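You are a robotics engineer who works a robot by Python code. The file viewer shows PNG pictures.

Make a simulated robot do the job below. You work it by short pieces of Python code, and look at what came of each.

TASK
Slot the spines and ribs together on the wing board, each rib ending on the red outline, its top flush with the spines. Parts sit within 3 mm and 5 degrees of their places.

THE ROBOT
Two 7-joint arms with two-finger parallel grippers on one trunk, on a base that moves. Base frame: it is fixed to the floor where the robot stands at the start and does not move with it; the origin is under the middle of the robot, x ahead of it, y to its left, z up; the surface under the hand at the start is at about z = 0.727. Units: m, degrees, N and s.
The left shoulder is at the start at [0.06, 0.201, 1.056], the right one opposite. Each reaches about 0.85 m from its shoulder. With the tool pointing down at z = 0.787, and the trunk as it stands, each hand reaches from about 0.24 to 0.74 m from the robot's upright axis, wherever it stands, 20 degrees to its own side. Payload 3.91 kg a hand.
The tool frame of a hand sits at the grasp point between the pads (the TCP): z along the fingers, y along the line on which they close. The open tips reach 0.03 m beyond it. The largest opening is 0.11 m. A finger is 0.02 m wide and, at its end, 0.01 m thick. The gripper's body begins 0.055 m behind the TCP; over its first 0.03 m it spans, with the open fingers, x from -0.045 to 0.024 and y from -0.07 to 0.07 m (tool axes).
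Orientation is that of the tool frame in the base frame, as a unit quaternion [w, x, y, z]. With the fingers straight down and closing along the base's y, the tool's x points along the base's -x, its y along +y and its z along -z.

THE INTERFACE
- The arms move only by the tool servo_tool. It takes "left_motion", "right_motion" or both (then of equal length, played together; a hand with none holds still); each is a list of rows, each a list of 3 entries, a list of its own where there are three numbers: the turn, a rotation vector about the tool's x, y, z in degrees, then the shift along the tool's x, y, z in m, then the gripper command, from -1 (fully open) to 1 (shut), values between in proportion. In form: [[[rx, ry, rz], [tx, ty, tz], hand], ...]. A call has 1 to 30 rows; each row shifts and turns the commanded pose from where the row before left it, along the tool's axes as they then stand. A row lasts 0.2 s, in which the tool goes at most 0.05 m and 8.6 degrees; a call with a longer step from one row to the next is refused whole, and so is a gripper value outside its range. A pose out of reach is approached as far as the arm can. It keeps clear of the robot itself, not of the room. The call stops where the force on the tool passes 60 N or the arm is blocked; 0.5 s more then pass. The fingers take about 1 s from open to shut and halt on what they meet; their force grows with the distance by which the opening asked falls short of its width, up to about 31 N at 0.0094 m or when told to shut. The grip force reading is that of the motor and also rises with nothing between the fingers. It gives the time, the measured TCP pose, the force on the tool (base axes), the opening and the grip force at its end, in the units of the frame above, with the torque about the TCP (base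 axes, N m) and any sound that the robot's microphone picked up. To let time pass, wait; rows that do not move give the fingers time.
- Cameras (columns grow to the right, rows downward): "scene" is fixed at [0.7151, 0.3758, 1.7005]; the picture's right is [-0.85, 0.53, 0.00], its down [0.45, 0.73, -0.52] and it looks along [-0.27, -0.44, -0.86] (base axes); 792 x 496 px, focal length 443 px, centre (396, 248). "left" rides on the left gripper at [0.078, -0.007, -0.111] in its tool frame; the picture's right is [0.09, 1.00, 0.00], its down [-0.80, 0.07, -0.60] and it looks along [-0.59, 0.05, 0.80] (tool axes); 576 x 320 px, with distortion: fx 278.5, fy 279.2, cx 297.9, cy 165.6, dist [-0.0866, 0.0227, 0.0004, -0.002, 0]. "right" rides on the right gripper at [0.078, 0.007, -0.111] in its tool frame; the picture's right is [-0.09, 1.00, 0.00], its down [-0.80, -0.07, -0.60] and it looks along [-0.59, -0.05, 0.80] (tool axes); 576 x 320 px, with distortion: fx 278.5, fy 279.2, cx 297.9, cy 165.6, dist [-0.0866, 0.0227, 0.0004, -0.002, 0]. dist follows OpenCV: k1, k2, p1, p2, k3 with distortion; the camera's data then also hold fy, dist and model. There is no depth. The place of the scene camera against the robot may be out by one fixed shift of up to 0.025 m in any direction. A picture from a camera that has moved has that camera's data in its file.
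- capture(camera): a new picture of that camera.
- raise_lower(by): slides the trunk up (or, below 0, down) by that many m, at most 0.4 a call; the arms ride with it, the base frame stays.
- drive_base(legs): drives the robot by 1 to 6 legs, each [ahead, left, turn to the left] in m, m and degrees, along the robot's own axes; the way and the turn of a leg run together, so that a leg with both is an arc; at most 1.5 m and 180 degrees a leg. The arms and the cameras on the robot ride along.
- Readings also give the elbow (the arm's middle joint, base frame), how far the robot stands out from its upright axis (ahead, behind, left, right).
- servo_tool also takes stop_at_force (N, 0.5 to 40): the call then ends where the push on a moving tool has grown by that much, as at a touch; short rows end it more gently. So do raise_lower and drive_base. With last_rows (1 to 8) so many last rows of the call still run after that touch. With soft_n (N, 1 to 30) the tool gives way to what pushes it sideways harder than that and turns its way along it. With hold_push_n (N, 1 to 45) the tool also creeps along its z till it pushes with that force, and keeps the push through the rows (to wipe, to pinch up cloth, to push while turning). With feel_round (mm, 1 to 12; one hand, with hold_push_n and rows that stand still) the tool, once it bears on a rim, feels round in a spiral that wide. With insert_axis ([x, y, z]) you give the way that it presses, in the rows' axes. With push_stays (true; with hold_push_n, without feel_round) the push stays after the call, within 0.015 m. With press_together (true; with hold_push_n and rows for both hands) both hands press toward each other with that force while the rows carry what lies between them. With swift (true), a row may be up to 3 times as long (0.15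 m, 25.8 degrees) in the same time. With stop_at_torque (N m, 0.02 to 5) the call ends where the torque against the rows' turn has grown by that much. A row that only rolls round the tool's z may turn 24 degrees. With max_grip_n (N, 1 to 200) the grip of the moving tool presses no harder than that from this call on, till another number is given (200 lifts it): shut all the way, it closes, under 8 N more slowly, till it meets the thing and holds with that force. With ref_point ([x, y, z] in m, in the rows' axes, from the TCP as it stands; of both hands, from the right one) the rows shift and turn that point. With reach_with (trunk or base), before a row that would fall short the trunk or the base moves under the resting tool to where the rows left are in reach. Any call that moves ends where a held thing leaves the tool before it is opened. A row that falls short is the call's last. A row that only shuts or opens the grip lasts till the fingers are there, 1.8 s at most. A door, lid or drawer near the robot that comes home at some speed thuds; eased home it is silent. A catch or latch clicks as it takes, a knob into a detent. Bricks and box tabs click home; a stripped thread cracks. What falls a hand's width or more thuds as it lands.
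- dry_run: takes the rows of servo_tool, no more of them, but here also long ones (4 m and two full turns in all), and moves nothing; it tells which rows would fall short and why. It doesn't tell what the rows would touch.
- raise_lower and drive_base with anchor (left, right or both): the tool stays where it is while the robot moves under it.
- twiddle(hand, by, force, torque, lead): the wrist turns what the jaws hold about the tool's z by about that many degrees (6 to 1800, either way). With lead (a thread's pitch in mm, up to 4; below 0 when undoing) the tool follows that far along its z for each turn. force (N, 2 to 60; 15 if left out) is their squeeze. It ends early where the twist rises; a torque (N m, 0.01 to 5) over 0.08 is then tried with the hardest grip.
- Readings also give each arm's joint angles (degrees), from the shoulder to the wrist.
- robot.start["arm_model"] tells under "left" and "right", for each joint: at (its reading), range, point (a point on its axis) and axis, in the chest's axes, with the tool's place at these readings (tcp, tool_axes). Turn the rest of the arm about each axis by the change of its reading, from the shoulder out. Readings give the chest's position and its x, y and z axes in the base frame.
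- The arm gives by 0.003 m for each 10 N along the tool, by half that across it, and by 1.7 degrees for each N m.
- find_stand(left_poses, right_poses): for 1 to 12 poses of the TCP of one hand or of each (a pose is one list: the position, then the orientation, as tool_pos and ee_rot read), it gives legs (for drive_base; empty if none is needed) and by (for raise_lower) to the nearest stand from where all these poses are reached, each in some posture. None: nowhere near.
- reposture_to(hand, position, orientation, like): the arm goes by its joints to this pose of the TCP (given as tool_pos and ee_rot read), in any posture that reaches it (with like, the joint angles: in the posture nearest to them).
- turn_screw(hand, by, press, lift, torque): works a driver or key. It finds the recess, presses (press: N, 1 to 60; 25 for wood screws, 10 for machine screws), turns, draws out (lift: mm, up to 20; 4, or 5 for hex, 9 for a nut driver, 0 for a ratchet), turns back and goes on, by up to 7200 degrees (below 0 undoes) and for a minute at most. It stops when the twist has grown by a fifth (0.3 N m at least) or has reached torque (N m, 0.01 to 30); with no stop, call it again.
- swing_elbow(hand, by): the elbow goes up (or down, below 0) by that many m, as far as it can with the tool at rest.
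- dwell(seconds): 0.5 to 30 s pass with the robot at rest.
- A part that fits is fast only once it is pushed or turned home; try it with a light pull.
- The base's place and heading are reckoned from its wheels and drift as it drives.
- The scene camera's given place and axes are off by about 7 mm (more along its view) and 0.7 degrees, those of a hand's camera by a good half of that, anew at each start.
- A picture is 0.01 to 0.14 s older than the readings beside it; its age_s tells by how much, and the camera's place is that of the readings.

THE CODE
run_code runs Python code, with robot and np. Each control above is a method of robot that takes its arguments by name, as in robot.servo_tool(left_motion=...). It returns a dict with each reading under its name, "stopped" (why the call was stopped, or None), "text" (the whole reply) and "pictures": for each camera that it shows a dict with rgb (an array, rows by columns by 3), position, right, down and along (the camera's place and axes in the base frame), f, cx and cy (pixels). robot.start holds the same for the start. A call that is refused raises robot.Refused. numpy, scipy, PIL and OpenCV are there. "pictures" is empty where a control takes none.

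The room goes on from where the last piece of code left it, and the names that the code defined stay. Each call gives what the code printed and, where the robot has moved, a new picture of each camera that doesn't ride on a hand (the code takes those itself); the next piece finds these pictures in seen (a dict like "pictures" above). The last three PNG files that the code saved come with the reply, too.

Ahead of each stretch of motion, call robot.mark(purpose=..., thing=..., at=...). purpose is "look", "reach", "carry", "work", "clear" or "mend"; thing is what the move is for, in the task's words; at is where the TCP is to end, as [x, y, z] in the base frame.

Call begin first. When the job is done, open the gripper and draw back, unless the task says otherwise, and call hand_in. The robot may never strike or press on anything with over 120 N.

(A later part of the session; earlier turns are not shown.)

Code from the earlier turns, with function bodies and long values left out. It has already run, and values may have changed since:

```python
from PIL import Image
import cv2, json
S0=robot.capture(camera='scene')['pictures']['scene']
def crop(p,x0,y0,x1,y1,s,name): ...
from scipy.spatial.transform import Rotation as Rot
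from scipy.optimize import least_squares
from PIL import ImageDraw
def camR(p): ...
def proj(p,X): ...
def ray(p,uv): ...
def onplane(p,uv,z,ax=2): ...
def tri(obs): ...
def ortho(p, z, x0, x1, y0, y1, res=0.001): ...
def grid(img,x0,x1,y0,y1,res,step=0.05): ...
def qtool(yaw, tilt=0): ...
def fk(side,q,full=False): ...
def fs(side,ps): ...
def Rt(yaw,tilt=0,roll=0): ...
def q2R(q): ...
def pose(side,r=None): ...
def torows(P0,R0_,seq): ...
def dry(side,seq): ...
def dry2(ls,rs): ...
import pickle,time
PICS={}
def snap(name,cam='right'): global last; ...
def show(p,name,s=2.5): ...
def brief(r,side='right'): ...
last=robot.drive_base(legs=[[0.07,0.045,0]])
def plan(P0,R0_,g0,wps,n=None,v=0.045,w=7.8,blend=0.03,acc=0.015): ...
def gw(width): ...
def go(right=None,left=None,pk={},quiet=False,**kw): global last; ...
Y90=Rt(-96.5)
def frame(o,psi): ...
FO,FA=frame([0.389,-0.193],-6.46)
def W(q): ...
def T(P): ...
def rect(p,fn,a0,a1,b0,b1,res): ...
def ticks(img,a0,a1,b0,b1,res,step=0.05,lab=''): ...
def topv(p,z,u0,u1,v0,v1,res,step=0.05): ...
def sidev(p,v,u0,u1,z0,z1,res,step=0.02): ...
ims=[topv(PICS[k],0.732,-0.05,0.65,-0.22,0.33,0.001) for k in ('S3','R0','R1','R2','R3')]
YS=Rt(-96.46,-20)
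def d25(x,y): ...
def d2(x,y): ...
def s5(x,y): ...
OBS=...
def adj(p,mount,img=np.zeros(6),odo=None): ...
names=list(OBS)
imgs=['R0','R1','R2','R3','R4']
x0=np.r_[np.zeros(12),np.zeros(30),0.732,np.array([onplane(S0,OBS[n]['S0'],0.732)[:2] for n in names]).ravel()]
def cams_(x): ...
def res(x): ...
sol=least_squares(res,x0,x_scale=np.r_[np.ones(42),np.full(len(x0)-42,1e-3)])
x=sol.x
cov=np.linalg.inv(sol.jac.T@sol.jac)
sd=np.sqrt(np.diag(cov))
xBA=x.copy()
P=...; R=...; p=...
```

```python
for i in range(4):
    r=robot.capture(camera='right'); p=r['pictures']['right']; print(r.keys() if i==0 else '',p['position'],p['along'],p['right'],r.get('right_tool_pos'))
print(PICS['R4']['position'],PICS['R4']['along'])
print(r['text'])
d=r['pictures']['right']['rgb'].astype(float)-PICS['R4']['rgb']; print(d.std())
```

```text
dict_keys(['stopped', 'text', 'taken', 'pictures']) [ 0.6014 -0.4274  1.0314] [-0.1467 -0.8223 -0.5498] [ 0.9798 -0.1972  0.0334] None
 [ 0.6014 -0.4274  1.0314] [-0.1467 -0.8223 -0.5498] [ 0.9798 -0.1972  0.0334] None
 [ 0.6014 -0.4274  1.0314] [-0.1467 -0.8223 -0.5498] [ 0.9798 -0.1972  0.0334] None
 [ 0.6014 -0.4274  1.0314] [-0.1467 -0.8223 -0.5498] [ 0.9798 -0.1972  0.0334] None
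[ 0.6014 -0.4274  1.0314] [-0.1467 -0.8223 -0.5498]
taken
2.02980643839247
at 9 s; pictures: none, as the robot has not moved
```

```python
from scipy.ndimage import map_coordinates, gaussian_filter1d
def snap(name,cam='right',n=4):
    acc=0
    for i in range(n):
        p=robot.capture(camera=cam)['pictures'][cam]; acc=acc+p['rgb'].astype(np.float32)
    p['rgb']=np.clip(acc/n+.5,0,255).astype(np.uint8); p['name']=name; p['cam']=cam
    p['rd']={k:v for k,v in last.items() if k not in('pictures','text','arm_model')}
    PICS[name]=p; return p
snap('R4');snap('L4','left');snap('S4','scene',8)
# gripper masks (open fingers), from 2.5x pictures
def mkmask(polys):
    m=np.zeros((320,576),np.uint8)
    for pl in polys: cv2.fillPoly(m,[np.round(np.array(pl)/2.5-.5).astype(np.int32)],1)
    return cv2.dilate(m,np.ones((7,7),np.uint8))>0
RBODY=[(0,800),(110,650),(160,585),(200,528),(330,535),(1175,478),(1255,472),(1305,535),(1440,800)]
RFL=[(236,530),(355,372),(395,352),(440,296),(475,294),(500,368),(416,540)]
RFR=[(985,252),(1025,252),(1070,310),(1108,315),(1240,476),(1056,495),(975,330)]
LBODY=[(0,800),(30,715),(155,595),(205,520),(243,473),(310,473),(330,492),(1225,544),(1265,600),(1440,800)]
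LFL=[(272,472),(388,333),(420,325),(465,270),(503,270),(514,345),(437,502)]
LFR=[(992,312),(1033,314),(1075,380),(1105,388),(1212,545),(1042,542),(973,378)]
MASK={'right':mkmask([RBODY,RFL,RFR]),'left':mkmask([LBODY,LFL,LFR])}
def pmask(p):
    if 'mask' in p: return p['mask']
    if p['cam']=='scene': return np.zeros(p['rgb'].shape[:2],bool)
    return MASK[p['cam']]
def chan(p,c):
    key='ch_'+c
    if key not in p:
        f=p['rgb'].astype(np.float32)
        p[key]={'lum':f.mean(2),'red':f[...,0]-(f[...,1]+f[...,2])/2,'g':f[...,1],'r':f[...,0],'b':f[...,2],'blue':f[...,2]-f[...,0],'wood':f[...,0]-f[...,2]}[c]
    return p[key]
def profiles(img,uv,n,half,step=0.25,tw=1.0):
    s=np.arange(-half,half+1e-6,step); tg=np.stack([-n[:,1],n[:,0]],1); out=0
    for k in (-tw,0,tw):
        pts=uv[:,None,:]+s[None,:,None]*n[:,None,:]+k*tg[:,None,:]
        out=out+map_coordinates(img,[pts[...,1],pts[...,0]],order=1,mode='nearest')
    return s,out/3
def find_edge(s,pr,pol,win,thr):
    g=gaussian_filter1d(pr,2.0,axis=1,order=1)/(s[1]-s[0]); g=np.abs(g) if pol==0 else g*pol
    off=np.full(len(pr),np.nan); ok=np.abs(s)<=win
    for i in range(len(pr)):
        gi=g[i]; j=np.argmax(np.where(ok,gi,-1e9))
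        if gi[j]<thr or j==0 or j==len(s)-1 or gi[j]<gi[j-1] or gi[j]<gi[j+1]: continue
        a=j;b=j;h=gi[j]*0.5
        while a>0 and gi[a-1]>h: a-=1
        while b<len(s)-1 and gi[b+1]>h: b+=1
        if (b-a)*(s[1]-s[0])>4: continue
        wg=gi[a:b+1]-h; off[i]=(wg*s[a:b+1]).sum()/wg.sum()
    return off
def find_ridge(s,pr,win,thr):
    pr=gaussian_filter1d(pr,1.5,axis=1); base=np.minimum(pr[:,:3].mean(1),pr[:,-3:].mean(1)); off=np.full(len(pr),np.nan); ok=np.abs(s)<=win
    for i in range(len(pr)):
        gi=pr[i]-base[i]; j=np.argmax(np.where(ok,gi,-1e9))
        if gi[j]<thr: continue
        a=j;b=j;h=gi[j]*0.45
        while a>0 and gi[a-1]>h: a-=1
        while b<len(s)-1 and gi[b+1]>h: b+=1
        if a==0 or b==len(s)-1: continue
        wg=gi[a:b+1]-h; off[i]=(wg*s[a:b+1]).sum()/wg.sum()
    return off
def inview(c,p,X,m=3):
    uv=proj(c,X); cc=(X-c['position'])@camR(c).T; H,Wd=p['rgb'].shape[:2]
    ok=(cc[:,2]>0.02)&((cc[:,0]**2+cc[:,1]**2)<2.2*cc[:,2]**2)&(uv[:,0]>m)&(uv[:,0]<Wd-1-m)&(uv[:,1]>m)&(uv[:,1]<H-1-m)
    ij=np.clip(np.round(np.nan_to_num(uv)),0,[Wd-1,H-1]).astype(int)
    return uv,ok&~pmask(p)[ij[:,1],ij[:,0]]
# ---- board model (mm in the board frame) ----
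BP=dict(ox=388.85,oy=-186.65,psi=-6.1,z=733.3,wg=7.,v1=69.5,v3=-60.,v4=-104.,g1l=31.5,g1t=506.,g2t=506.,g3l=0.,g3i=125.5,g4i=382.,g4t=506.,
 bl=-31.,bt=536.,bf=168.5,bn=-182.,ol=-7.5,ot=513.,on1=-88.,on2=-145.,oa1=158.,oa2=371.,au=259.,av=-137.,ar=112.,
 f0v=29.5,f1u=13.,f1v=51.,f2u=46.,f2v=93.,f3u=151.,f3v=119.5,f4u=347.,f4v=143.,f5v=151.)
Xg=np.r_[xBA[43+2*3:45+2*3]]; BP['ox'],BP['oy']=Xg*1000
def board_feats(b):
    F={}; h=b['wg']/2
    def seg(n,a,c,kind,trim=3): F[n]=('seg',np.array(a,float),np.array(c,float),kind,trim)
    # step edges are directed so that the bright side is on the left in (u,v)
    for n,v,u0,u1 in (('g1',b['v1'],b['g1l'],b['g1t']),('g2',0,0,b['g2t']),('g3',b['v3'],b['g3l'],b['g3i']),('g4',b['v4'],b['g4i'],b['g4t'])):
        seg(n+'f',(u0,v+h),(u1,v+h),'step',5); seg(n+'n',(u1,v-h),(u0,v-h),'step',5)
        seg(n+'t',(u1,v+h),(u1,v-h),'end',h-.3); seg(n+'l',(u0,v-h),(u0,v+h),'end',h-.3)
    seg('bf',(b['bt'],b['bf']),(b['bl'],b['bf']),'step',5); seg('bn',(b['bl'],b['bn']),(b['bt'],b['bn']),'step',5)
    seg('bl',(b['bl'],b['bf']),(b['bl'],b['bn']),'step',5); seg('bt',(b['bt'],b['bn']),(b['bt'],b['bf']),'step',5)
    pl=[(b['oa1'],b['on1']),(b['ol'],b['on1']),(b['ol'],b['f0v']),(b['f1u'],b['f1v']),(b['f2u'],b['f2v']),(b['f3u'],b['f3v']),(b['f4u'],b['f4v']),(b['ot'],b['f5v']),(b['ot'],b['on2']),(b['oa2'],b['on2'])]
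    for i in range(len(pl)-1): seg('o%d'%i,pl[i],pl[i+1],'ridge',4)
    F['arc']=('arc',np.array([b['au'],b['av']]),b['ar'],'ridge',0)
    return F
def feat_pts(f,t):
    if f[0]=='seg': return f[1]+(f[2]-f[1])*t[:,None]
    a=np.radians(25+125*t); return f[1]+f[2]*np.stack([np.cos(a),np.sin(a)],1)
def BW(b,q,z=None):
    o,A=frame([b['ox']/1000,b['oy']/1000],b['psi']); q=np.asarray(q,float)
    if q.shape[-1]==2: q=np.concatenate([q,np.zeros(q.shape[:-1]+(1,))],-1)
    return o+(q+[0,0,b['z']])/1000@A
def measure_board(p,c,b,win=2.5,occ=None,skip=()):
    M=[]
    for n,f in board_feats(b).items():
        if any(n.startswith(k) for k in skip): continue
        if f[0]=='seg':
            L=np.linalg.norm(f[2]-f[1]); t=np.linspace(f[4]/L,1-f[4]/L,max(int(L/6),2))
        else: t=np.linspace(0,1,40)
        q=feat_pts(f,t); dq=feat_pts(f,t+1e-3)-q; dq/=np.linalg.norm(dq,axis=1,keepdims=True)
        X=BW(b,q); uv,ok=inview(c,p,X)
        if occ is not None: ok&=~occ(c,X)
        if n=='g1l' or n=='o3': ok&=np.linalg.norm(q-[b['g1l'],b['v1']],axis=1)>(7 if n=='o3' else 1e9)
        if not ok.any(): continue
        tg=proj(c,BW(b,q+dq*.5))-uv; tg/=np.linalg.norm(tg,axis=1,keepdims=True); nn=np.stack([-tg[:,1],tg[:,0]],1)
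        lf=proj(c,BW(b,q+np.stack([-dq[:,1],dq[:,0]],1)*.5))-uv; nn*=np.sign((nn*lf).sum(1))[:,None]
        t,uv,nn=t[ok],uv[ok],nn[ok]
        if f[3]=='ridge': s,pr=profiles(-chan(p,'g'),uv,nn,win+3); off=find_ridge(s,pr,win,14)
        else: s,pr=profiles(chan(p,'lum'),uv,nn,win+3,tw=1 if f[3]=='step' else 0.3); off=find_edge(s,pr,1,win,10)
        k=~np.isnan(off)
        if k.any(): M.append((n,t[k],uv[k]+off[k,None]*nn[k],nn[k],f[3]))
    return M
CAL={'right':xBA[:6].copy(),'scene':xBA[6:12].copy(),'left':np.zeros(6)}
IMG={k:xBA[12+6*i:18+6*i].copy() for i,k in enumerate(imgs)}
def cam(k,img=None):
    p=PICS[k]; return adj(p,CAL[p['cam']],IMG.get(k,np.zeros(6)) if img is None else img)
def overlay_pts(p,sets,name,s=2.5,box=None):
    im=Image.fromarray(p['rgb']); box=box or (0,0,im.width,im.height); im=im.crop(box); im=im.resize((int(im.width*s),int(im.height*s)),Image.BICUBIC); d=ImageDraw.Draw(im)
    for uv,col in sets:
        for a in (np.asarray(uv).reshape(-1,2)+.5-box[:2])*s: d.ellipse([a[0]-1,a[1]-1,a[0]+1,a[1]+1],fill=col)
    if name: im.save(name)
    return im
for k,nm in (('R4','a.png'),('R0','b.png')):
    M=measure_board(PICS[k],cam(k),BP,4); overlay_pts(PICS[k],[(m[2],'yellow') for m in M],nm)
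```

```text
at 9 s; pictures: a.png, b.png
```

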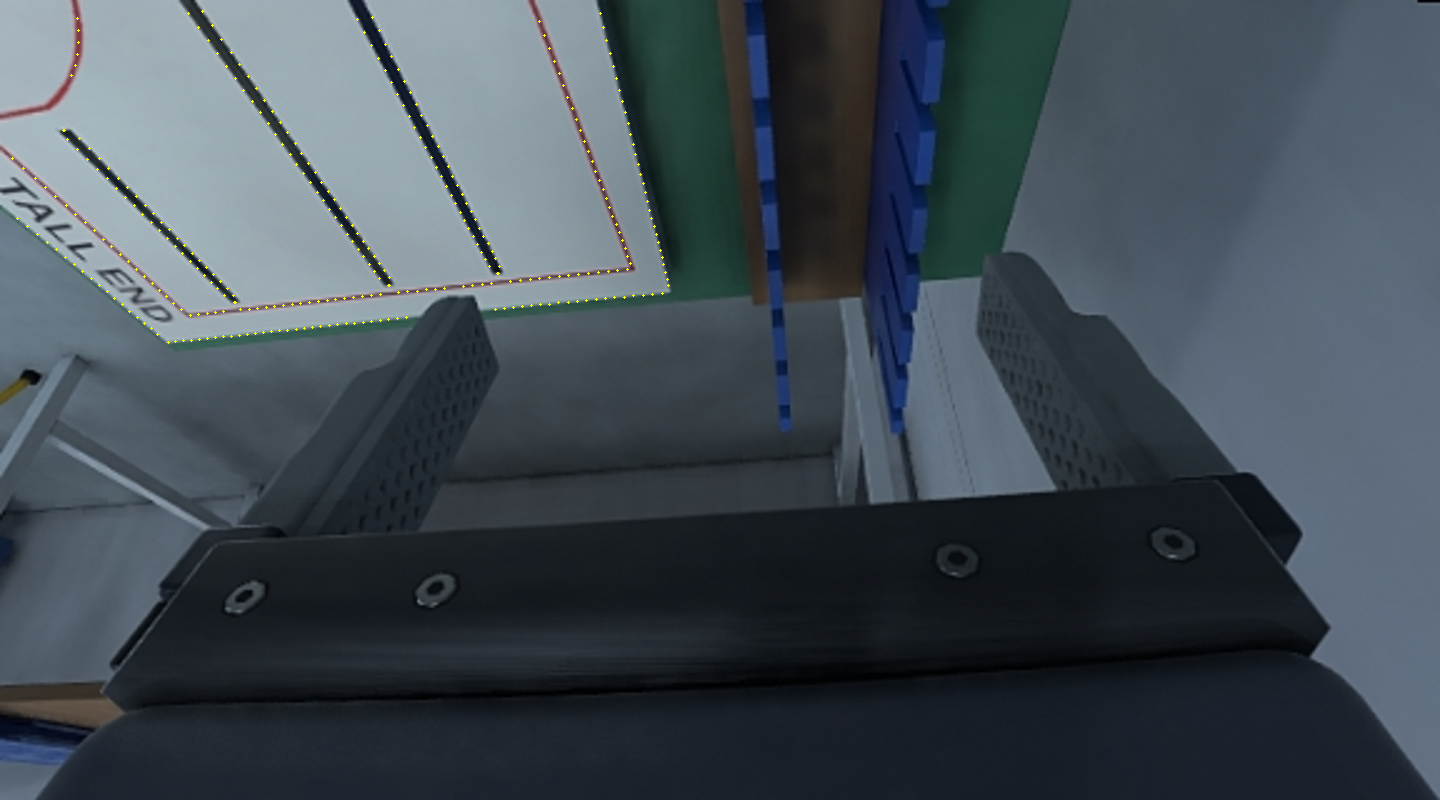

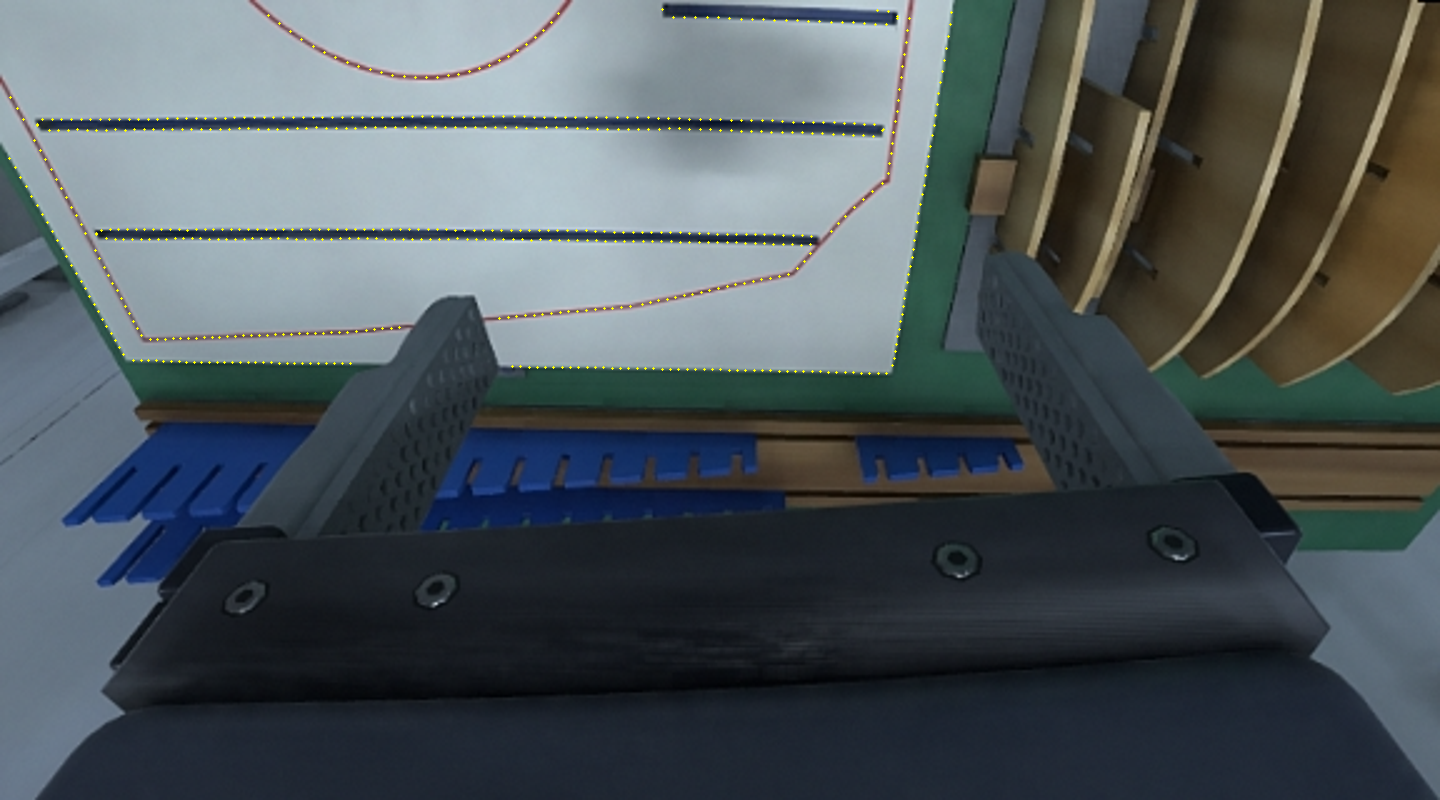

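```python
BIAS={'right':0.,'scene':0.,'left':0.}
MEAS={}
def img_sig(k):
    if k in('R0','L0'): return np.array([.2,.2,.3,2,2,.6])
    return np.array([.1,.1,.1,.5,.5,.5])
def board_res(c,F,b,M,bias):
    X=np.concatenate([BW(b,feat_pts(F[m[0]],m[1])) for m in M]); uv=np.concatenate([m[2] for m in M]); nn=np.concatenate([m[3] for m in M])
    isb=np.concatenate([np.full(len(m[1]),0. if m[4]=='ridge' else 1.) for m in M])
    return ((proj(c,X)-uv)*nn).sum(1)+bias*isb
def soft(r,c=2.0): return np.sign(r)*c*np.sqrt(np.log1p((r/c)**2))
def fit_board(keys,iters=3,wins=(3,2,1.5),fix=(),occ={},extra=None,skip={}):
    bk=[k for k in BP if k not in fix]; cs=sorted({PICS[k]['cam'] for k in keys}); hk=[k for k in keys if PICS[k]['cam']!='scene']
    for it in range(iters):
        for k in keys: MEAS[k]=measure_board(PICS[k],cam(k),BP,wins[min(it,len(wins)-1)],occ.get(k),skip.get(k,()))
        x0=np.r_[[BP[k] for k in bk],np.concatenate([np.r_[CAL[c],BIAS[c]] for c in cs]),np.concatenate([IMG.get(k,np.zeros(6)) for k in hk])]
        nb=len(bk); nc=nb+7*len(cs)
        def unpack(x):
            b=dict(BP); b.update(zip(bk,x[:nb])); return b,{c:x[nb+7*i:nb+7*i+7] for i,c in enumerate(cs)},{k:x[nc+6*i:nc+6*i+6] for i,k in enumerate(hk)}
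        def res(x,raw=False):
            b,cl,im=unpack(x); F=board_feats(b); r=[];o={}
            for k in keys:
                cn=PICS[k]['cam']; c=adj(PICS[k],cl[cn][:6],im.get(k,np.zeros(6)))
                e=board_res(c,F,b,MEAS[k],cl[cn][6]); o[k]=e; r.append(soft(e/0.15)*0.5)
            if raw: return o
            for c in cs: r.append(cl[c]/(np.array([1,1,1,20,20,20,.3]) if c=='scene' else np.array([.5,.5,.5,4,4,4,.3])))
            for k in hk: r.append(im[k]/img_sig(k))
            r.append((x[:nb]-x0[:nb])/20)
            if extra: r.append(extra(b,cl,im))
            return np.concatenate(r)
        sol=least_squares(res,x0,diff_step=None,max_nfev=15)
        b,cl,im=unpack(sol.x); BP.update(b)
        for c in cs: CAL[c]=cl[c][:6].copy(); BIAS[c]=cl[c][6]
        for k in hk: IMG[k]=im[k].copy()
    sd=np.sqrt(np.diag(np.linalg.inv(sol.jac.T@sol.jac)))
    print({k:(len(e),round(float(np.median(np.abs(e))*1.48),3)) for k,e in res(sol.x,True).items()})
    print(' '.join(f'{k}={BP[k]:.2f}({s:.2f})' for k,s in zip(bk,sd)))
    for i,c in enumerate(cs): print(c,CAL[c].round(2),round(BIAS[c],2),sd[nb+7*i:nb+7*i+7].round(2))
    for k in hk: print(k,IMG[k].round(2))
t0=time.time()
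fit_board(['R0','R1','R2','R3','R4','S4'],wins=(4,2,1.5))
print(time.time()-t0)
# check against the gripper's own geometry
def toolcam(side='right',cal=None):
    s=1 if side=='right' else -1
    p=dict(PICS['R4' if s==1 else 'L4']); 
    ks=[k for k in PICS if PICS[k]['cam']==side and 'rd' in PICS[k]]
    Rm=np.mean([camR(PICS[k])@pose(side,PICS[k]['rd'])[1] for k in ks],0)
    p['right'],p['down'],p['along']=Rm; p['position']=np.array([0.078,0.007*s,-0.111])
    return adj(p,CAL[side] if cal is None else cal)
tc=toolcam(); print(camR(toolcam(cal=np.zeros(6))))
pts=np.array([[sx*0.01,sy*0.055,z] for sx in(-1,1) for sy in(-1,1) for z in np.arange(-0.03,0.0301,0.005)]+[[0.024,y,-0.055] for y in np.arange(-0.05,0.051,0.005)])
overlay_pts(PICS['R1'],[(proj(tc,pts),'yellow'),(proj(toolcam(cal=np.zeros(6)),pts),'red')],'a.png',4,(70,80,520,240))
```

```text
{'R0': (649, 0.091), 'R1': (363, 0.103), 'R2': (482, 0.08), 'R3': (452, 0.076), 'R4': (353, 0.065), 'S4': (970, 0.066)}
ox=396.00(0.63) oy=-186.19(0.74) psi=-6.22(0.14) z=732.51(2.89) wg=6.50(0.19) v1=69.67(0.22) v3=-59.74(0.19) v4=-104.49(0.34) g1l=32.67(20.00) g1t=507.88(1.66) g2t=508.17(1.65) g3l=-0.13(0.40) g3i=126.35(0.56) g4i=382.02(1.23) g4t=508.63(1.68) bl=-29.45(0.37) bt=537.65(1.73) bf=169.17(0.54) bn=-179.01(0.58) ol=-6.54(0.32) ot=515.11(1.65) on1=-88.65(0.29) on2=-144.53(0.46) oa1=158.28(20.00) oa2=372.92(20.00) au=262.30(0.86) av=-139.08(0.52) ar=114.23(0.43) f0v=28.25(0.48) f1u=14.43(2.01) f1v=49.57(2.39) f2u=47.12(0.51) f2v=92.62(0.35) f3u=155.06(1.31) f3v=119.63(0.42) f4u=354.06(2.35) f4v=142.41(0.48) f5v=150.51(0.50)
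right [-0.39  0.31 -0.06  2.71  3.14  1.61] -0.06 [0.06 0.1  0.12 0.65 1.52 1.78 0.06]
scene [ 0.09 -0.39 -0.25  9.03  7.59 17.55] -0.11 [0.05 0.08 0.13 2.07 2.18 2.83 0.04]
R0 [-0.07  0.11  0.14  0.93  1.02  0.03]
R1 [ 0.04 -0.   -0.04 -0.08 -0.05  0.03]
R2 [-0.02 -0.08  0.04  0.1   0.18 -0.85]
R3 [-0.04  0.08  0.05 -0.19 -0.21  0.62]
R4 [ 0.02 -0.   -0.06  0.11  0.01  0.19]
22.615323781967163
[[-0.0888  0.9961  0.0002]
 [-0.8011 -0.0713 -0.5943]
 [-0.592  -0.0529  0.8042]]
at 9 s; pictures: a.png
```

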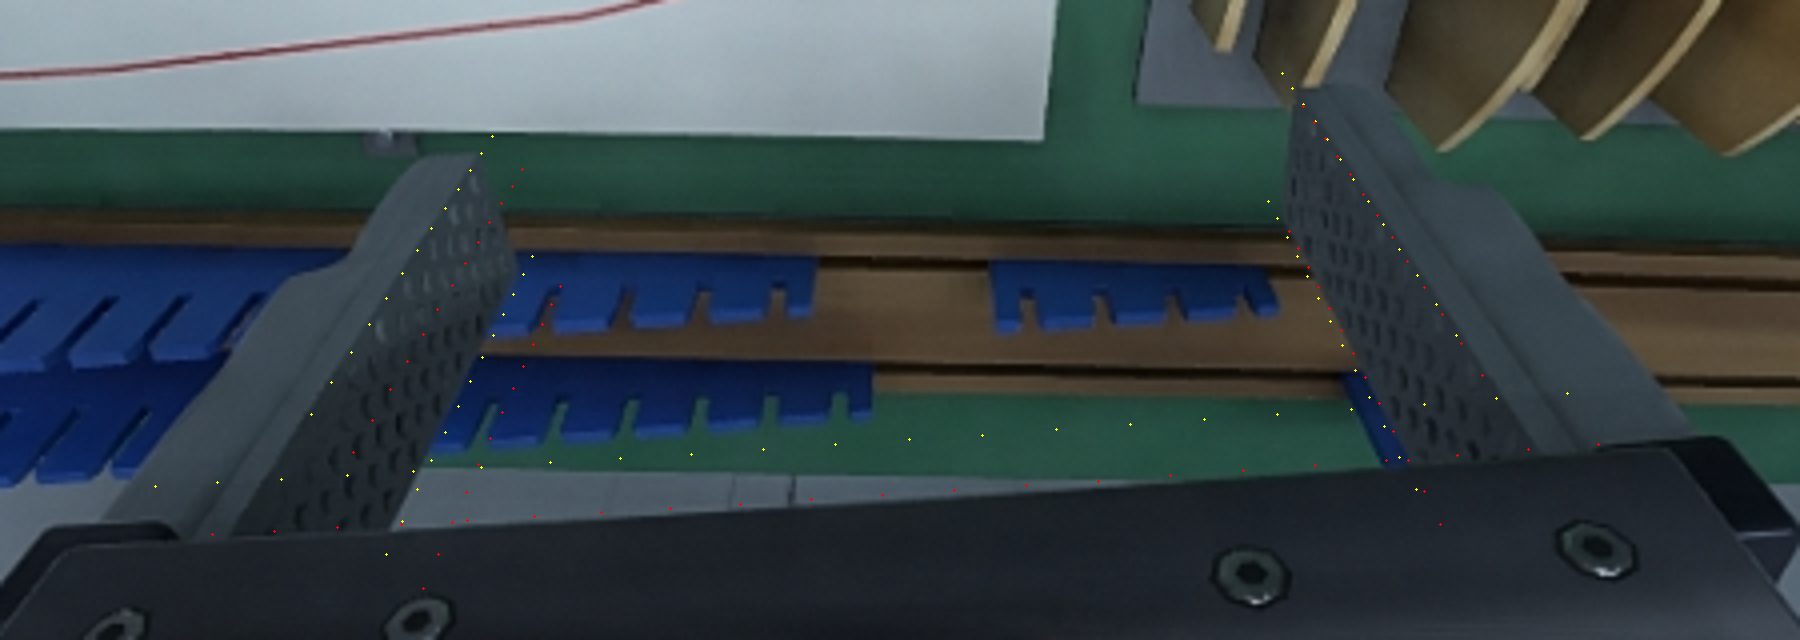

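```python
def setframe():
    global FO,FA
    FO,FA=frame([BP['ox']/1000,BP['oy']/1000],BP['psi'])
setframe()
print(T(pose('right')[0]),T(cam('R4')['position']))
# rail lines from R4/R3 : triangulate some spine points
def tp(*obs):
    X,e=tri([(cam(k),uv) for k,uv in obs]); return (T(X)*1000).round(1),e
print('front low top',tp(('R1',d2(541,318)),('R2',d25(1080,52)),('R0',d2(600,377))))
print('front tall top',tp(('R0',d25(68,524)),('R4',d25(785,429)),('S4',s5(208,112))))
print('back tall top',tp(('R0',d25(104,584)),('R4',d25(897,431)),('S4',s5(100,130))))
ims=[sidev(cam(k),0.2315,-0.2,0.6,0.71,0.87,0.0005) for k in ('R0','R1','R2','R3')]
Image.fromarray(np.vstack(ims)).save('a.png')
ims=[sidev(cam(k),0.2915,-0.2,0.6,0.71,0.87,0.0005) for k in ('R0','R1','R2','R3')]
Image.fromarray(np.vstack(ims)).save('b.png')
```

```text
[0.3289 0.2234 0.9534] [0.2208 0.2329 1.0335]
front low top (array([ 70.1, 229. , 774. ]), [array([-0.5, -1. ]), array([1.1, 0.8]), array([0.9, 0.1])])
front tall top (array([537.7, 233.6, 837.7]), [array([-0.1,  0.1]), array([ 0.1, -0.2]), array([ 0. , -0.1])])
back tall top (array([543. , 292.8, 841.3]), [array([-0.4,  0.3]), array([-0.3, -0.1]), array([-0. ,  0.3])])
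at 9 s; pictures: a.png, b.png
```

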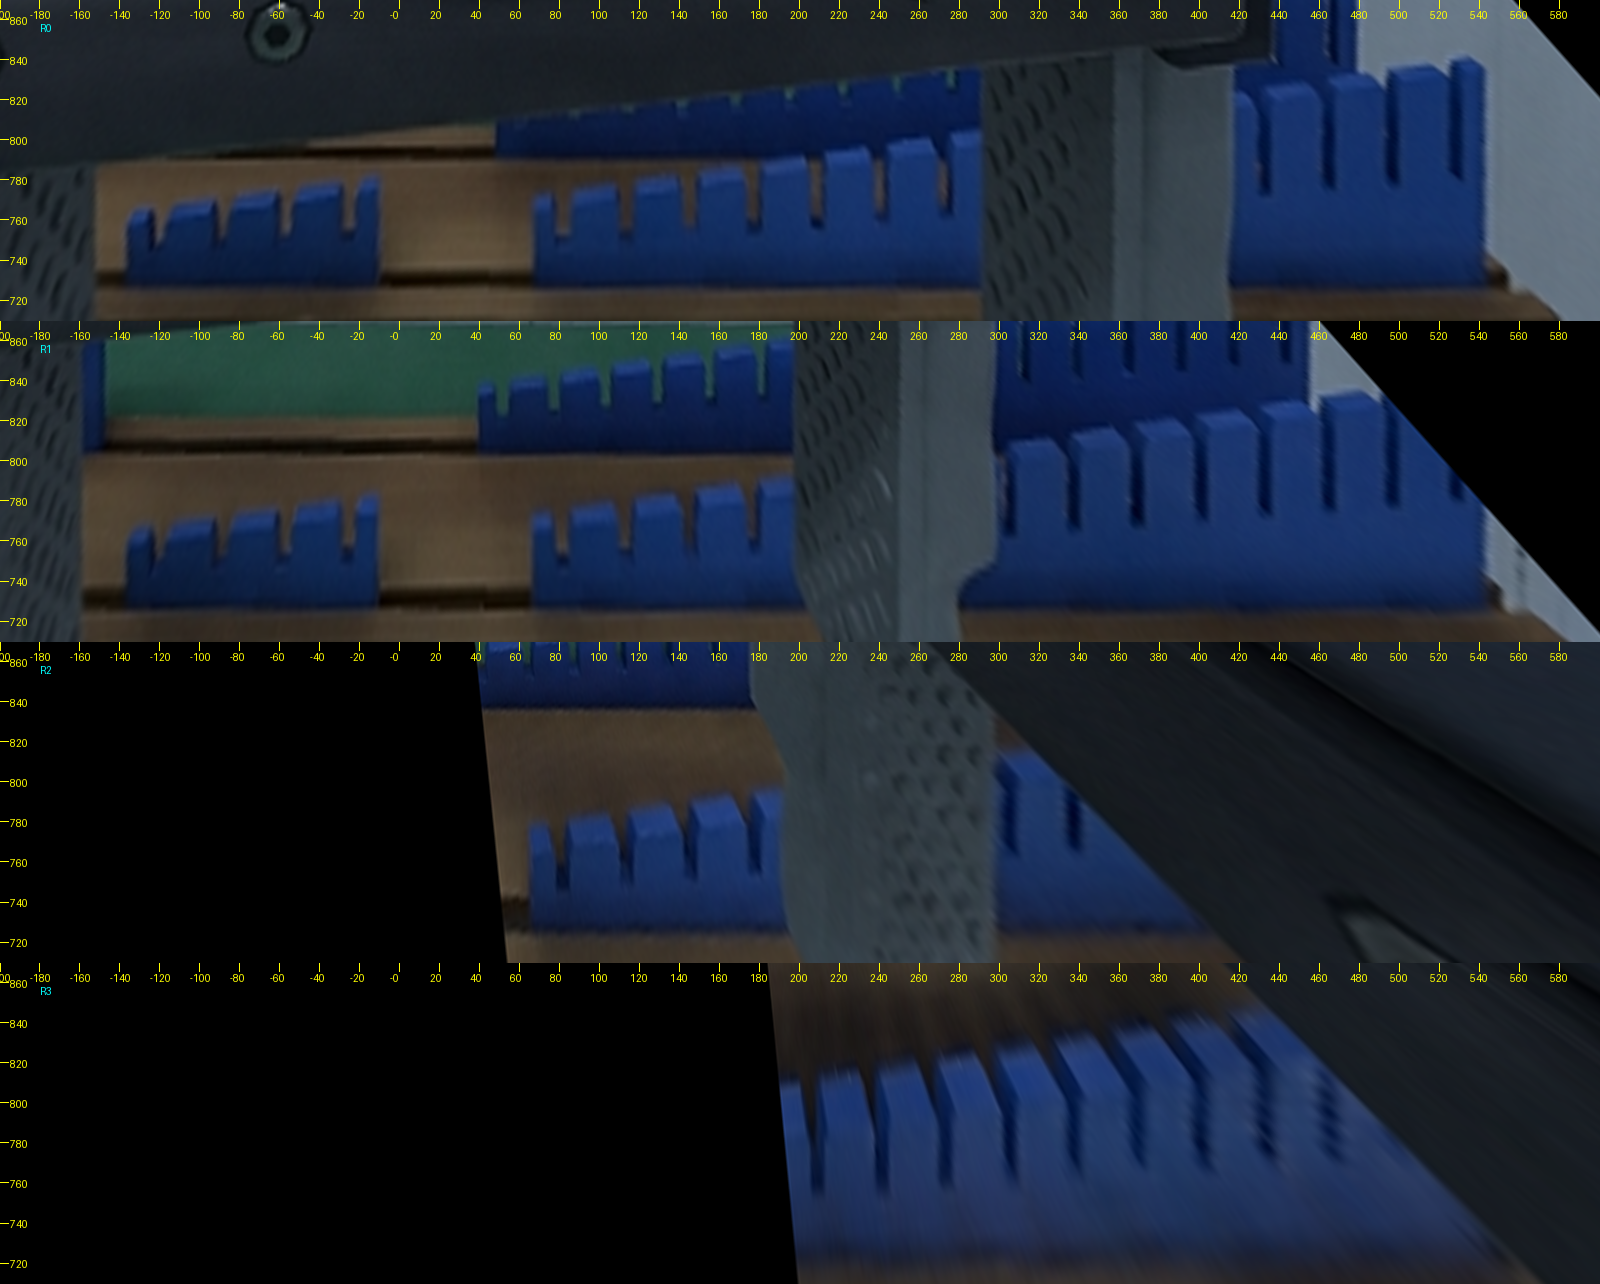

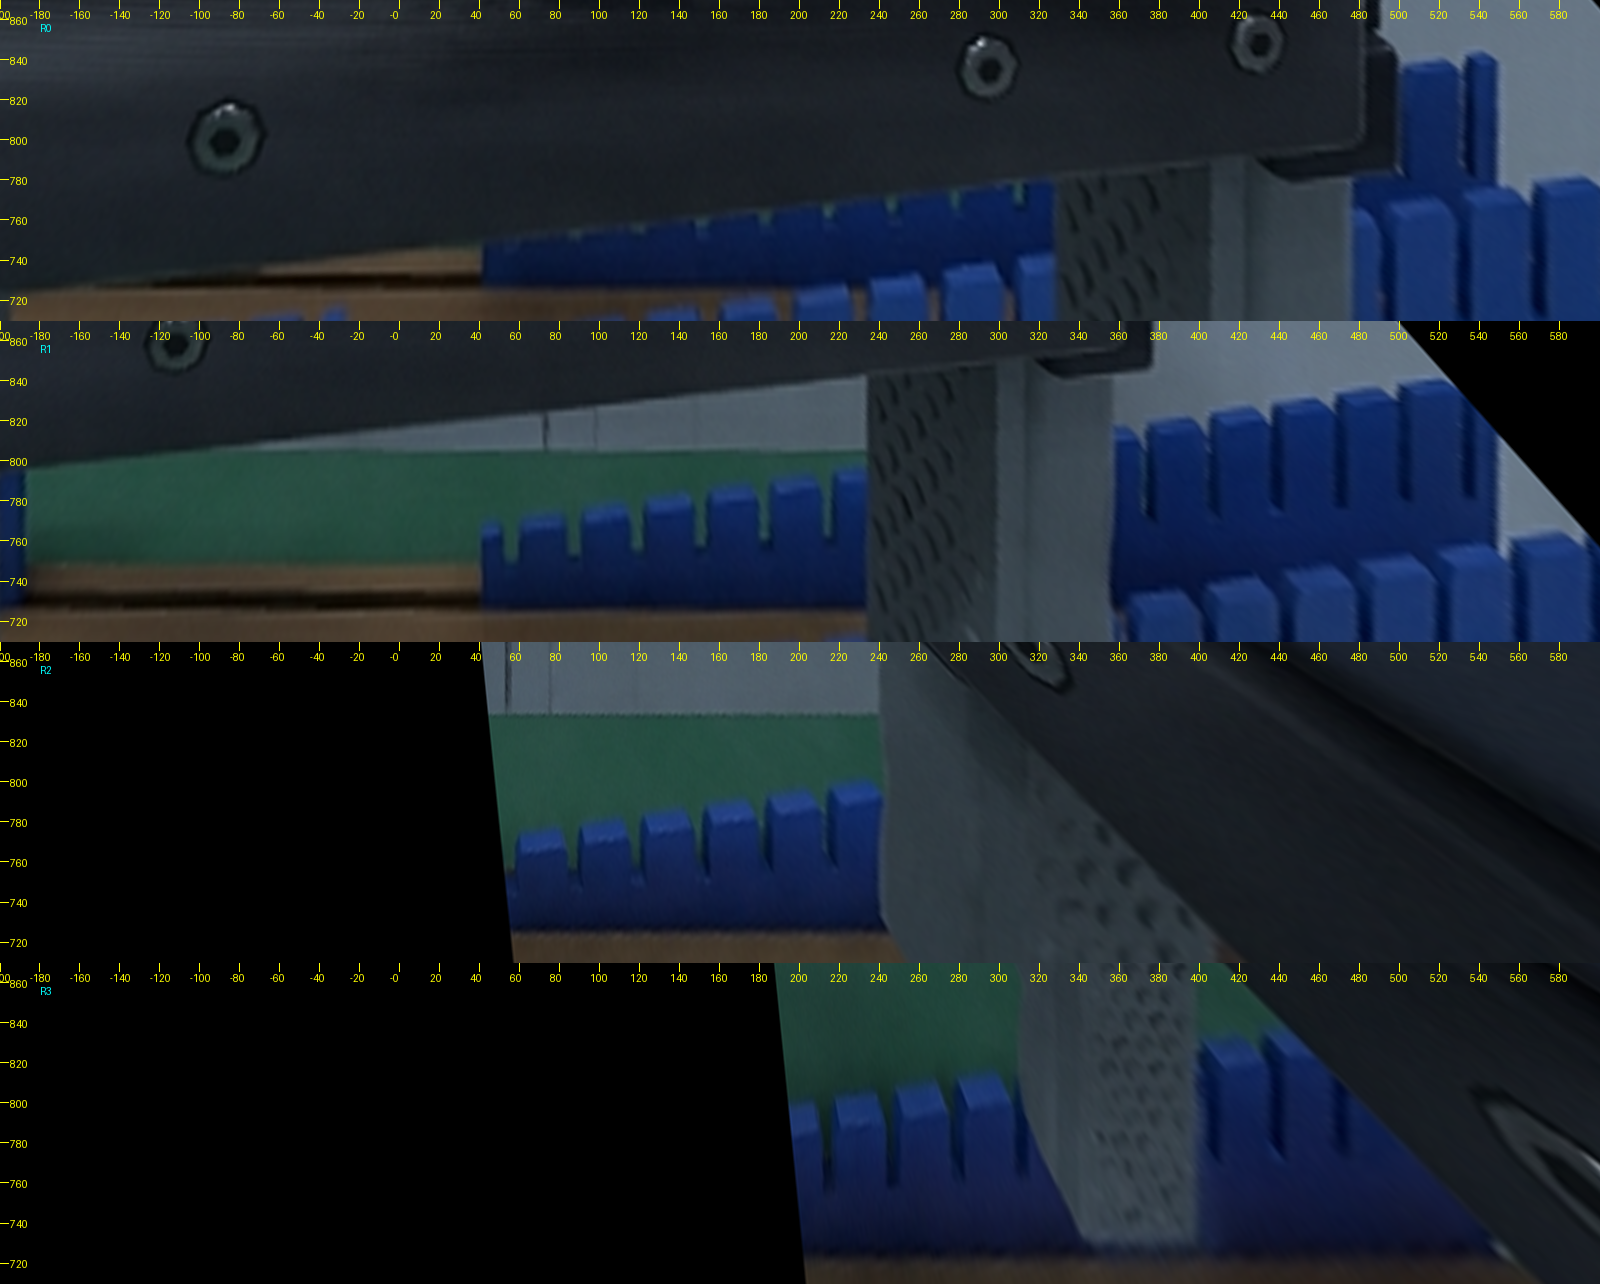

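```python
BP.update(v1=70.,v3=-60.,v4=-105.,g4i=384.,g1l=32.,g3l=0.)
for k in BP:
    if k not in('ox','oy','psi','z','v1','v3','v4','g4i','g1l','g3l'): BP[k]*=1.0047
BFIX=('v1','v3','v4','g4i','g1l','oa1','oa2')
fit_board(['R0','R1','R2','R3','R4','S4'],iters=2,wins=(3,1.5),fix=BFIX); setframe()
from matplotlib.path import Path as MPath
```

```text
{'R0': (653, 0.094), 'R1': (365, 0.103), 'R2': (481, 0.08), 'R3': (452, 0.077), 'R4': (354, 0.061), 'S4': (974, 0.067)}
ox=396.12(0.63) oy=-185.38(0.53) psi=-6.28(0.14) z=729.26(2.05) wg=6.53(0.19) g1t=510.41(0.43) g2t=510.69(0.42) g3l=-0.04(0.36) g3i=127.04(0.35) g4t=511.18(0.49) bl=-29.49(0.31) bt=540.33(0.28) bf=169.98(0.12) bn=-179.85(0.16) ol=-6.48(0.27) ot=517.66(0.28) on1=-89.06(0.10) on2=-145.20(0.14) au=263.61(0.24) av=-139.72(0.32) ar=114.75(0.27) f0v=28.35(0.45) f1u=14.73(1.93) f1v=49.97(2.29) f2u=47.43(0.46) f2v=93.05(0.19) f3u=155.87(1.22) f3v=120.19(0.21) f4u=355.82(2.07) f4v=143.08(0.19) f5v=151.24(0.12)
right [-0.4   0.27 -0.02  3.31  2.    2.59] -0.06 [0.06 0.1  0.11 0.52 1.35 1.68 0.06]
scene [ 0.09 -0.37 -0.2   8.83 10.23 14.62] -0.1 [0.04 0.08 0.12 2.06 1.42 1.93 0.04]
R0 [-0.08  0.12  0.13  0.72  0.96  0.15]
R1 [ 0.03 -0.01 -0.05 -0.03 -0.    0.11]
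R2 [ 0.   -0.07  0.03 -0.07  0.49 -0.79]
R3 [-0.05  0.08  0.05 -0.22 -0.44  0.64]
R4 [ 0.02 -0.01 -0.05  0.27 -0.11 -0.06]
Traceback (most recent call last):
  File "code18", line 7, in <module>
    from matplotlib.path import Path as MPath
ModuleNotFoundError: No module named 'matplotlib'
at 9 s; pictures: none, as the robot has not moved
```

```python
def pip(poly,q):
    a=poly; b=np.roll(poly,-1,0); x=q[:,0:1]; y=q[:,1:2]
    with np.errstate(all='ignore'):
        c=((a[:,1]>y)!=(b[:,1]>y))&(x<(b[:,0]-a[:,0])*(y-a[:,1])/(b[:,1]-a[:,1])+a[:,0])
    return c.sum(1)%2==1
def segx(poly,p,q):
    a=poly[None]; b=np.roll(poly,-1,0)[None]; p=p[:,None]; q=q[:,None]
    cr=lambda u,v:u[...,0]*v[...,1]-u[...,1]*v[...,0]
    return ((cr(b-a,p-a)*cr(b-a,q-a)<0)&(cr(q-p,a-p)*cr(q-p,b-p)<0)).any(1)
class Geo:
    """plate: polygon (a,z) counter-clockwise in mm, thickness t, origin o (m), axes A rows (a,n,z)"""
    def __init__(s,poly,t,o,A,name='',skip=()): s.poly=np.array(poly,float); s.t=t; s.o=np.array(o,float); s.A=np.array(A,float); s.name=name; s.skip=skip
    def w(s,q): return s.o+np.asarray(q)/1000@s.A
    def l(s,X): return (np.asarray(X)-s.o)@s.A.T*1000
    def hits(s,X,C):
        p=s.l(X); d=s.l(C)-p; h=s.t/2
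        dn=np.where(np.abs(d[:,1])<1e-9,1e-9,d[:,1]); t0=(-h-p[:,1])/dn; t1=(h-p[:,1])/dn
        lo=np.maximum(np.minimum(t0,t1),0); hi=np.minimum(np.maximum(t0,t1),1); ok=lo<hi; out=np.zeros(len(p),bool)
        if ok.any():
            a=(p+d*lo[:,None])[ok][:,[0,2]]; b=(p+d*hi[:,None])[ok][:,[0,2]]
            out[ok]=pip(s.poly,a)|segx(s.poly,a,b)
        return out
    def pts(s,idx):
        i=idx[:,0].astype(int); a=s.poly[i]; b=s.poly[(i+1)%len(s.poly)]; q=a+(b-a)*idx[:,1:2]
        return s.w(np.stack([q[:,0],idx[:,2]*s.t/2,q[:,1]],1))
    def samples(s,step=3.):
        P=s.poly; n=len(P); E=np.roll(P,-1,0)-P; L=np.linalg.norm(E,axis=1); Tn=E/L[:,None]; N=np.stack([Tn[:,1],-Tn[:,0]],1)
        idx=[];tg=[];n1=[];n2=[];mg=[]
        for i in range(n):
            m=max(int(L[i]/step),1); Ni=np.array([N[i,0],0,N[i,1]])
            if i not in s.skip:
              for sd in(-1,1):
                for t in (np.arange(m)+.5)/m: idx.append([i,t,sd]); tg.append([Tn[i,0],0,Tn[i,1]]); n1.append(Ni); n2.append([0,sd,0])
            if abs(Tn[i]@Tn[i-1])<0.8 and (Tn[i-1,0]*Tn[i,1]-Tn[i-1,1]*Tn[i,0])>0:
                for sd in(-.25,.25): idx.append([i,0,sd]); tg.append([0,1,0]); n1.append(Ni); n2.append([N[i-1,0],0,N[i-1,1]])
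        return np.array(idx),np.array(tg,float)@s.A,np.array(n1,float)@s.A,np.array(n2,float)@s.A
def occluded(geos,X,C):
    o=np.zeros(len(X),bool)
    for g in geos: o|=g.hits(X,C)
    return o
from scipy.spatial import cKDTree
def visible_samples(p,c,geos,step=3.,others=()):
    out=[]; C=c['position']
    for g in geos:
        idx,tg,n1,n2=g.samples(step); X=g.pts(idx); uv,ok=inview(c,p,X,2); d=C-X; d/=np.linalg.norm(d,axis=1,keepdims=True)
        f1=(n1*d).sum(1)>0; f2=(n2*d).sum(1)>0; ok&=f1|f2
        k=np.where(ok)[0]; k=k[~occluded(list(geos)+list(others),X[k]+(n1[k]+n2[k])*0.00012,C)] if len(k) else k
        t2=proj(c,X[k]+tg[k]*0.001)-uv[k]; ln=np.linalg.norm(t2,axis=1); t2/=np.maximum(ln,1e-9)[:,None]; nn=np.stack([-t2[:,1],t2[:,0]],1)
        sg=np.sign(((proj(c,X[k]+(n1[k]+n2[k])*0.0005)-uv[k])*nn).sum(1)); nn*=np.where(sg==0,1,sg)[:,None]
        out.append(dict(idx=idx[k],uv=uv[k],nn=nn,sil=(f1^f2)[k],ln=ln,X=X[k]))
    return out
def color_edge(p,uv,nn,win,thr):
    prs=[profiles(chan(p,ch),uv,nn,win+3,tw=0.6) for ch in 'rgb']; s=prs[0][0]; pr=np.stack([q[1] for q in prs],-1)
    g=gaussian_filter1d(pr,1.6,axis=1,order=1)/(s[1]-s[0]); mag=np.linalg.norm(g,axis=2)
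    off=np.full(len(uv),np.nan); st=np.zeros(len(uv)); ok=np.abs(s)<=win; wgt=np.exp(-(s/(win*1.3))**2)
    for i in range(len(uv)):
        j=np.argmax(np.where(ok,mag[i]*wgt,-1))
        while 0<j<len(s)-1 and max(mag[i,j-1],mag[i,j+1])>mag[i,j]: j+=1 if mag[i,j+1]>mag[i,j-1] else -1
        if mag[i,j]<thr or not ok[j]: continue
        gi=g[i]@(g[i,j]/mag[i,j]); a=b=j; h=gi[j]*0.6
        while a>0 and gi[a-1]>h: a-=1
        while b<len(s)-1 and gi[b+1]>h: b+=1
        if (b-a)*(s[1]-s[0])>3: continue
        wg=gi[a:b+1]-h; off[i]=(wg*s[a:b+1]).sum()/wg.sum(); st[i]=mag[i,j]
    return off,st
def measure_plates(p,c,geos,win=1.5,others=(),thr=6,step=3.,sep=2.0,want=None):
    V=visible_samples(p,c,geos,step,others); Vd=visible_samples(p,c,list(geos)+list(others),1.0)
    auv=np.concatenate([v['uv'] for v in Vd]); ann=np.concatenate([v['nn'] for v in Vd]); out={}
    if len(auv)==0: return out
    tree=cKDTree(auv)
    for g,v in zip(geos,V):
        if len(v['uv'])==0 or (want and g.name not in want): continue
        keep=v['ln']*step>0.5
        for i,nb in enumerate(tree.query_ball_point(v['uv'],sep+0.7)):
            if not nb: continue
            d=auv[nb]-v['uv'][i]; dn=np.abs(d@v['nn'][i]); dt=np.abs(d@np.array([-v['nn'][i,1],v['nn'][i,0]]))
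            if ((dn>0.45)&(dn<sep)&(dt<0.8)).any(): keep[i]=False
        if not keep.any(): continue
        off,st=color_edge(p,v['uv'][keep],v['nn'][keep],win,thr); k=~np.isnan(off)
        if k.any(): out[g.name]=dict(idx=v['idx'][keep][k],uv=v['uv'][keep][k]+off[k,None]*v['nn'][keep][k],nn=v['nn'][keep][k],st=st[k],sil=v['sil'][keep][k])
    return out
def plate_res(c,g,m): return ((proj(c,g.pts(m['idx']))-m['uv'])*m['nn']).sum(1)
def draw_plates(k,geos,name,s=4,box=None,others=(),c=None,col='yellow'):
    V=visible_samples(PICS[k],c or cam(k),geos,1.5,others)
    im=Image.fromarray(PICS[k]['rgb']); box=box or (0,0,im.width,im.height); im=im.crop(box); im=im.resize((int(im.width*s),int(im.height*s)),Image.BICUBIC); d=ImageDraw.Draw(im)
    for v in V:
        for a in (v['uv']+.5-box[:2])*s: d.point([a[0],a[1]],fill=col)
    if name: im.save(name)
    return im
def spine_poly(n,e,ws,h0,sl,d0,dsl,ch=0.,bot=0.):
    L=2*e+32*(n-1); top=lambda a:h0+sl*(a-e); pl=[(0,bot),(L,bot),(L,top(L))]
    for k in range(n-1,-1,-1):
        a=e+32*k; d=d0+dsl*32*k
        pl+=[(a+ws/2,top(a+ws/2)),(a+ws/2,d),(a-ws/2,d),(a-ws/2,top(a-ws/2))]
    return pl+[(0,top(0))]
def axes(kind,yaw,lean,pitch=0):
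    u,v,z=FA; A=np.array([u,v,z]) if kind=='u' else np.array([v,-u,z])
    return (Rot.from_euler('ZYX',[yaw,pitch,lean],degrees=True).as_matrix().T)@A
SP={'shared':dict(e=15.,ws=7.,t=6.,zr=724.),
 'A':dict(n=15,u=67.,v=235.5,yaw=0.,lean=0.,h0=44.,sl=.143,d0=19.,dsl=.07),
 'B':dict(n=16,u=41.,v=295.5,yaw=0.,lean=0.,h0=41.,sl=.143,d0=18.,dsl=.07),
 'C':dict(n=4,u=-137.,v=235.5,yaw=0.,lean=0.,h0=38.,sl=.13,d0=17.,dsl=.07)}
def spine_geo(name,M):
    s=M['shared']; q=M[name]
    return Geo(spine_poly(q['n'],s['e'],s['ws'],q['h0'],q['sl'],q['d0'],q['dsl']),s['t'],W([q['u']/1000,q['v']/1000,s['zr']/1000]),axes('u',q['yaw'],q['lean']),name,skip=(0,))
def fit_plates(M,geof,names,free,keys,wins=(3,2,1.2),others=(),allnames=None,freecam=(),sig=0.25,verbose=True,thr=6,pri={},sep=2.0,step=3.):
    allnames=allnames or names
    for win in wins:
        geos=[geof(n,M) for n in allnames]
        ms={k:measure_plates(PICS[k],cam(k),geos,win,others,thr,want=names,sep=sep,step=step) for k in keys}
        x0=np.r_[[M[a][b] for a,b,_ in free],np.concatenate([IMG.get(k,np.zeros(6)) for k in freecam]) if freecam else []]; nf=len(free); cs={k:cam(k) for k in keys}
        sg=np.array([s for _,_,s in free]); mu=np.array([pri.get((a,b),M[a][b]) for a,b,_ in free])
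        def res(x,raw=False):
            for (a,b,_),v in zip(free,x): M[a][b]=v
            gs={n:geof(n,M) for n in names}; r=[]; o={}
            for k in keys:
                c=cam(k,x[nf+6*freecam.index(k):][:6]) if k in freecam else cs[k]
                e=[plate_res(c,gs[n],m) for n,m in ms[k].items()]
                if e: o[k]=np.concatenate(e); r.append(soft(o[k]/sig)*0.6)
            if raw: return o
            r.append((x[:nf]-mu)/sg)
            for i,k in enumerate(freecam): r.append(x[nf+6*i:nf+6*i+6]/img_sig(k))
            return np.concatenate(r)
        sol=least_squares(res,x0,max_nfev=12); o=res(sol.x,True)
        for i,k in enumerate(freecam): IMG[k]=sol.x[nf+6*i:nf+6*i+6].copy()
    sd=np.sqrt(np.diag(np.linalg.inv(sol.jac.T@sol.jac)))
    if verbose:
        print({k:(len(e),round(float(np.median(np.abs(e))*1.48),2)) for k,e in o.items()})
        cur=None
        for (a,b,_),s in zip(free,sd):
            if a!=cur: print('\n' if cur else '',a,end=': '); cur=a
            print(f'{b}={M[a][b]:.3f}({s:.2f})',end=' ')
        print()
        for k in freecam: print(k,IMG[k].round(2))
    return ms
fr=[('shared','e',2),('shared','ws',1),('shared','t',1)]+[(n,b,s) for n in 'ABC' for b,s in (('u',5),('v',5),('yaw',.5),('lean',2),('h0',10),('sl',.05),('d0',10),('dsl',.05))]
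t0=time.time(); ms=fit_plates(SP,spine_geo,list('ABC'),fr,['R0','R1','R2','R3','R4'],wins=(3,2.5,1.5,1.2)); print(time.time()-t0)
gs=[spine_geo(n,SP) for n in 'ABC']
draw_plates('R4',gs,'a.png',6,(270,0,400,180)); draw_plates('R1',gs,'b.png',5,(180,130,420,210)); draw_plates('R2',gs,'c.png',6,(390,0,500,150));
```

```text
{'R0': (534, 0.2), 'R1': (867, 0.19), 'R2': (283, 0.2), 'R3': (356, 0.2), 'R4': (326, 0.17)}
 shared: e=14.817(0.09) ws=7.054(0.06) t=5.919(0.04) 
 A: u=66.833(0.09) v=235.482(0.13) yaw=-0.029(0.02) lean=0.105(0.10) h0=40.339(0.18) sl=0.151(0.00) d0=19.177(0.40) dsl=0.078(0.00) 
 B: u=40.932(0.11) v=296.071(0.17) yaw=-0.099(0.02) lean=0.037(0.11) h0=36.167(0.24) sl=0.155(0.00) d0=16.170(0.50) dsl=0.084(0.00) 
 C: u=-136.516(0.29) v=234.559(0.70) yaw=0.538(0.36) lean=0.919(1.08) h0=34.706(0.73) sl=0.129(0.01) d0=32.089(2.45) dsl=-0.035(0.03) 
12.364177227020264
at 9 s; pictures: a.png, b.png, c.png
```

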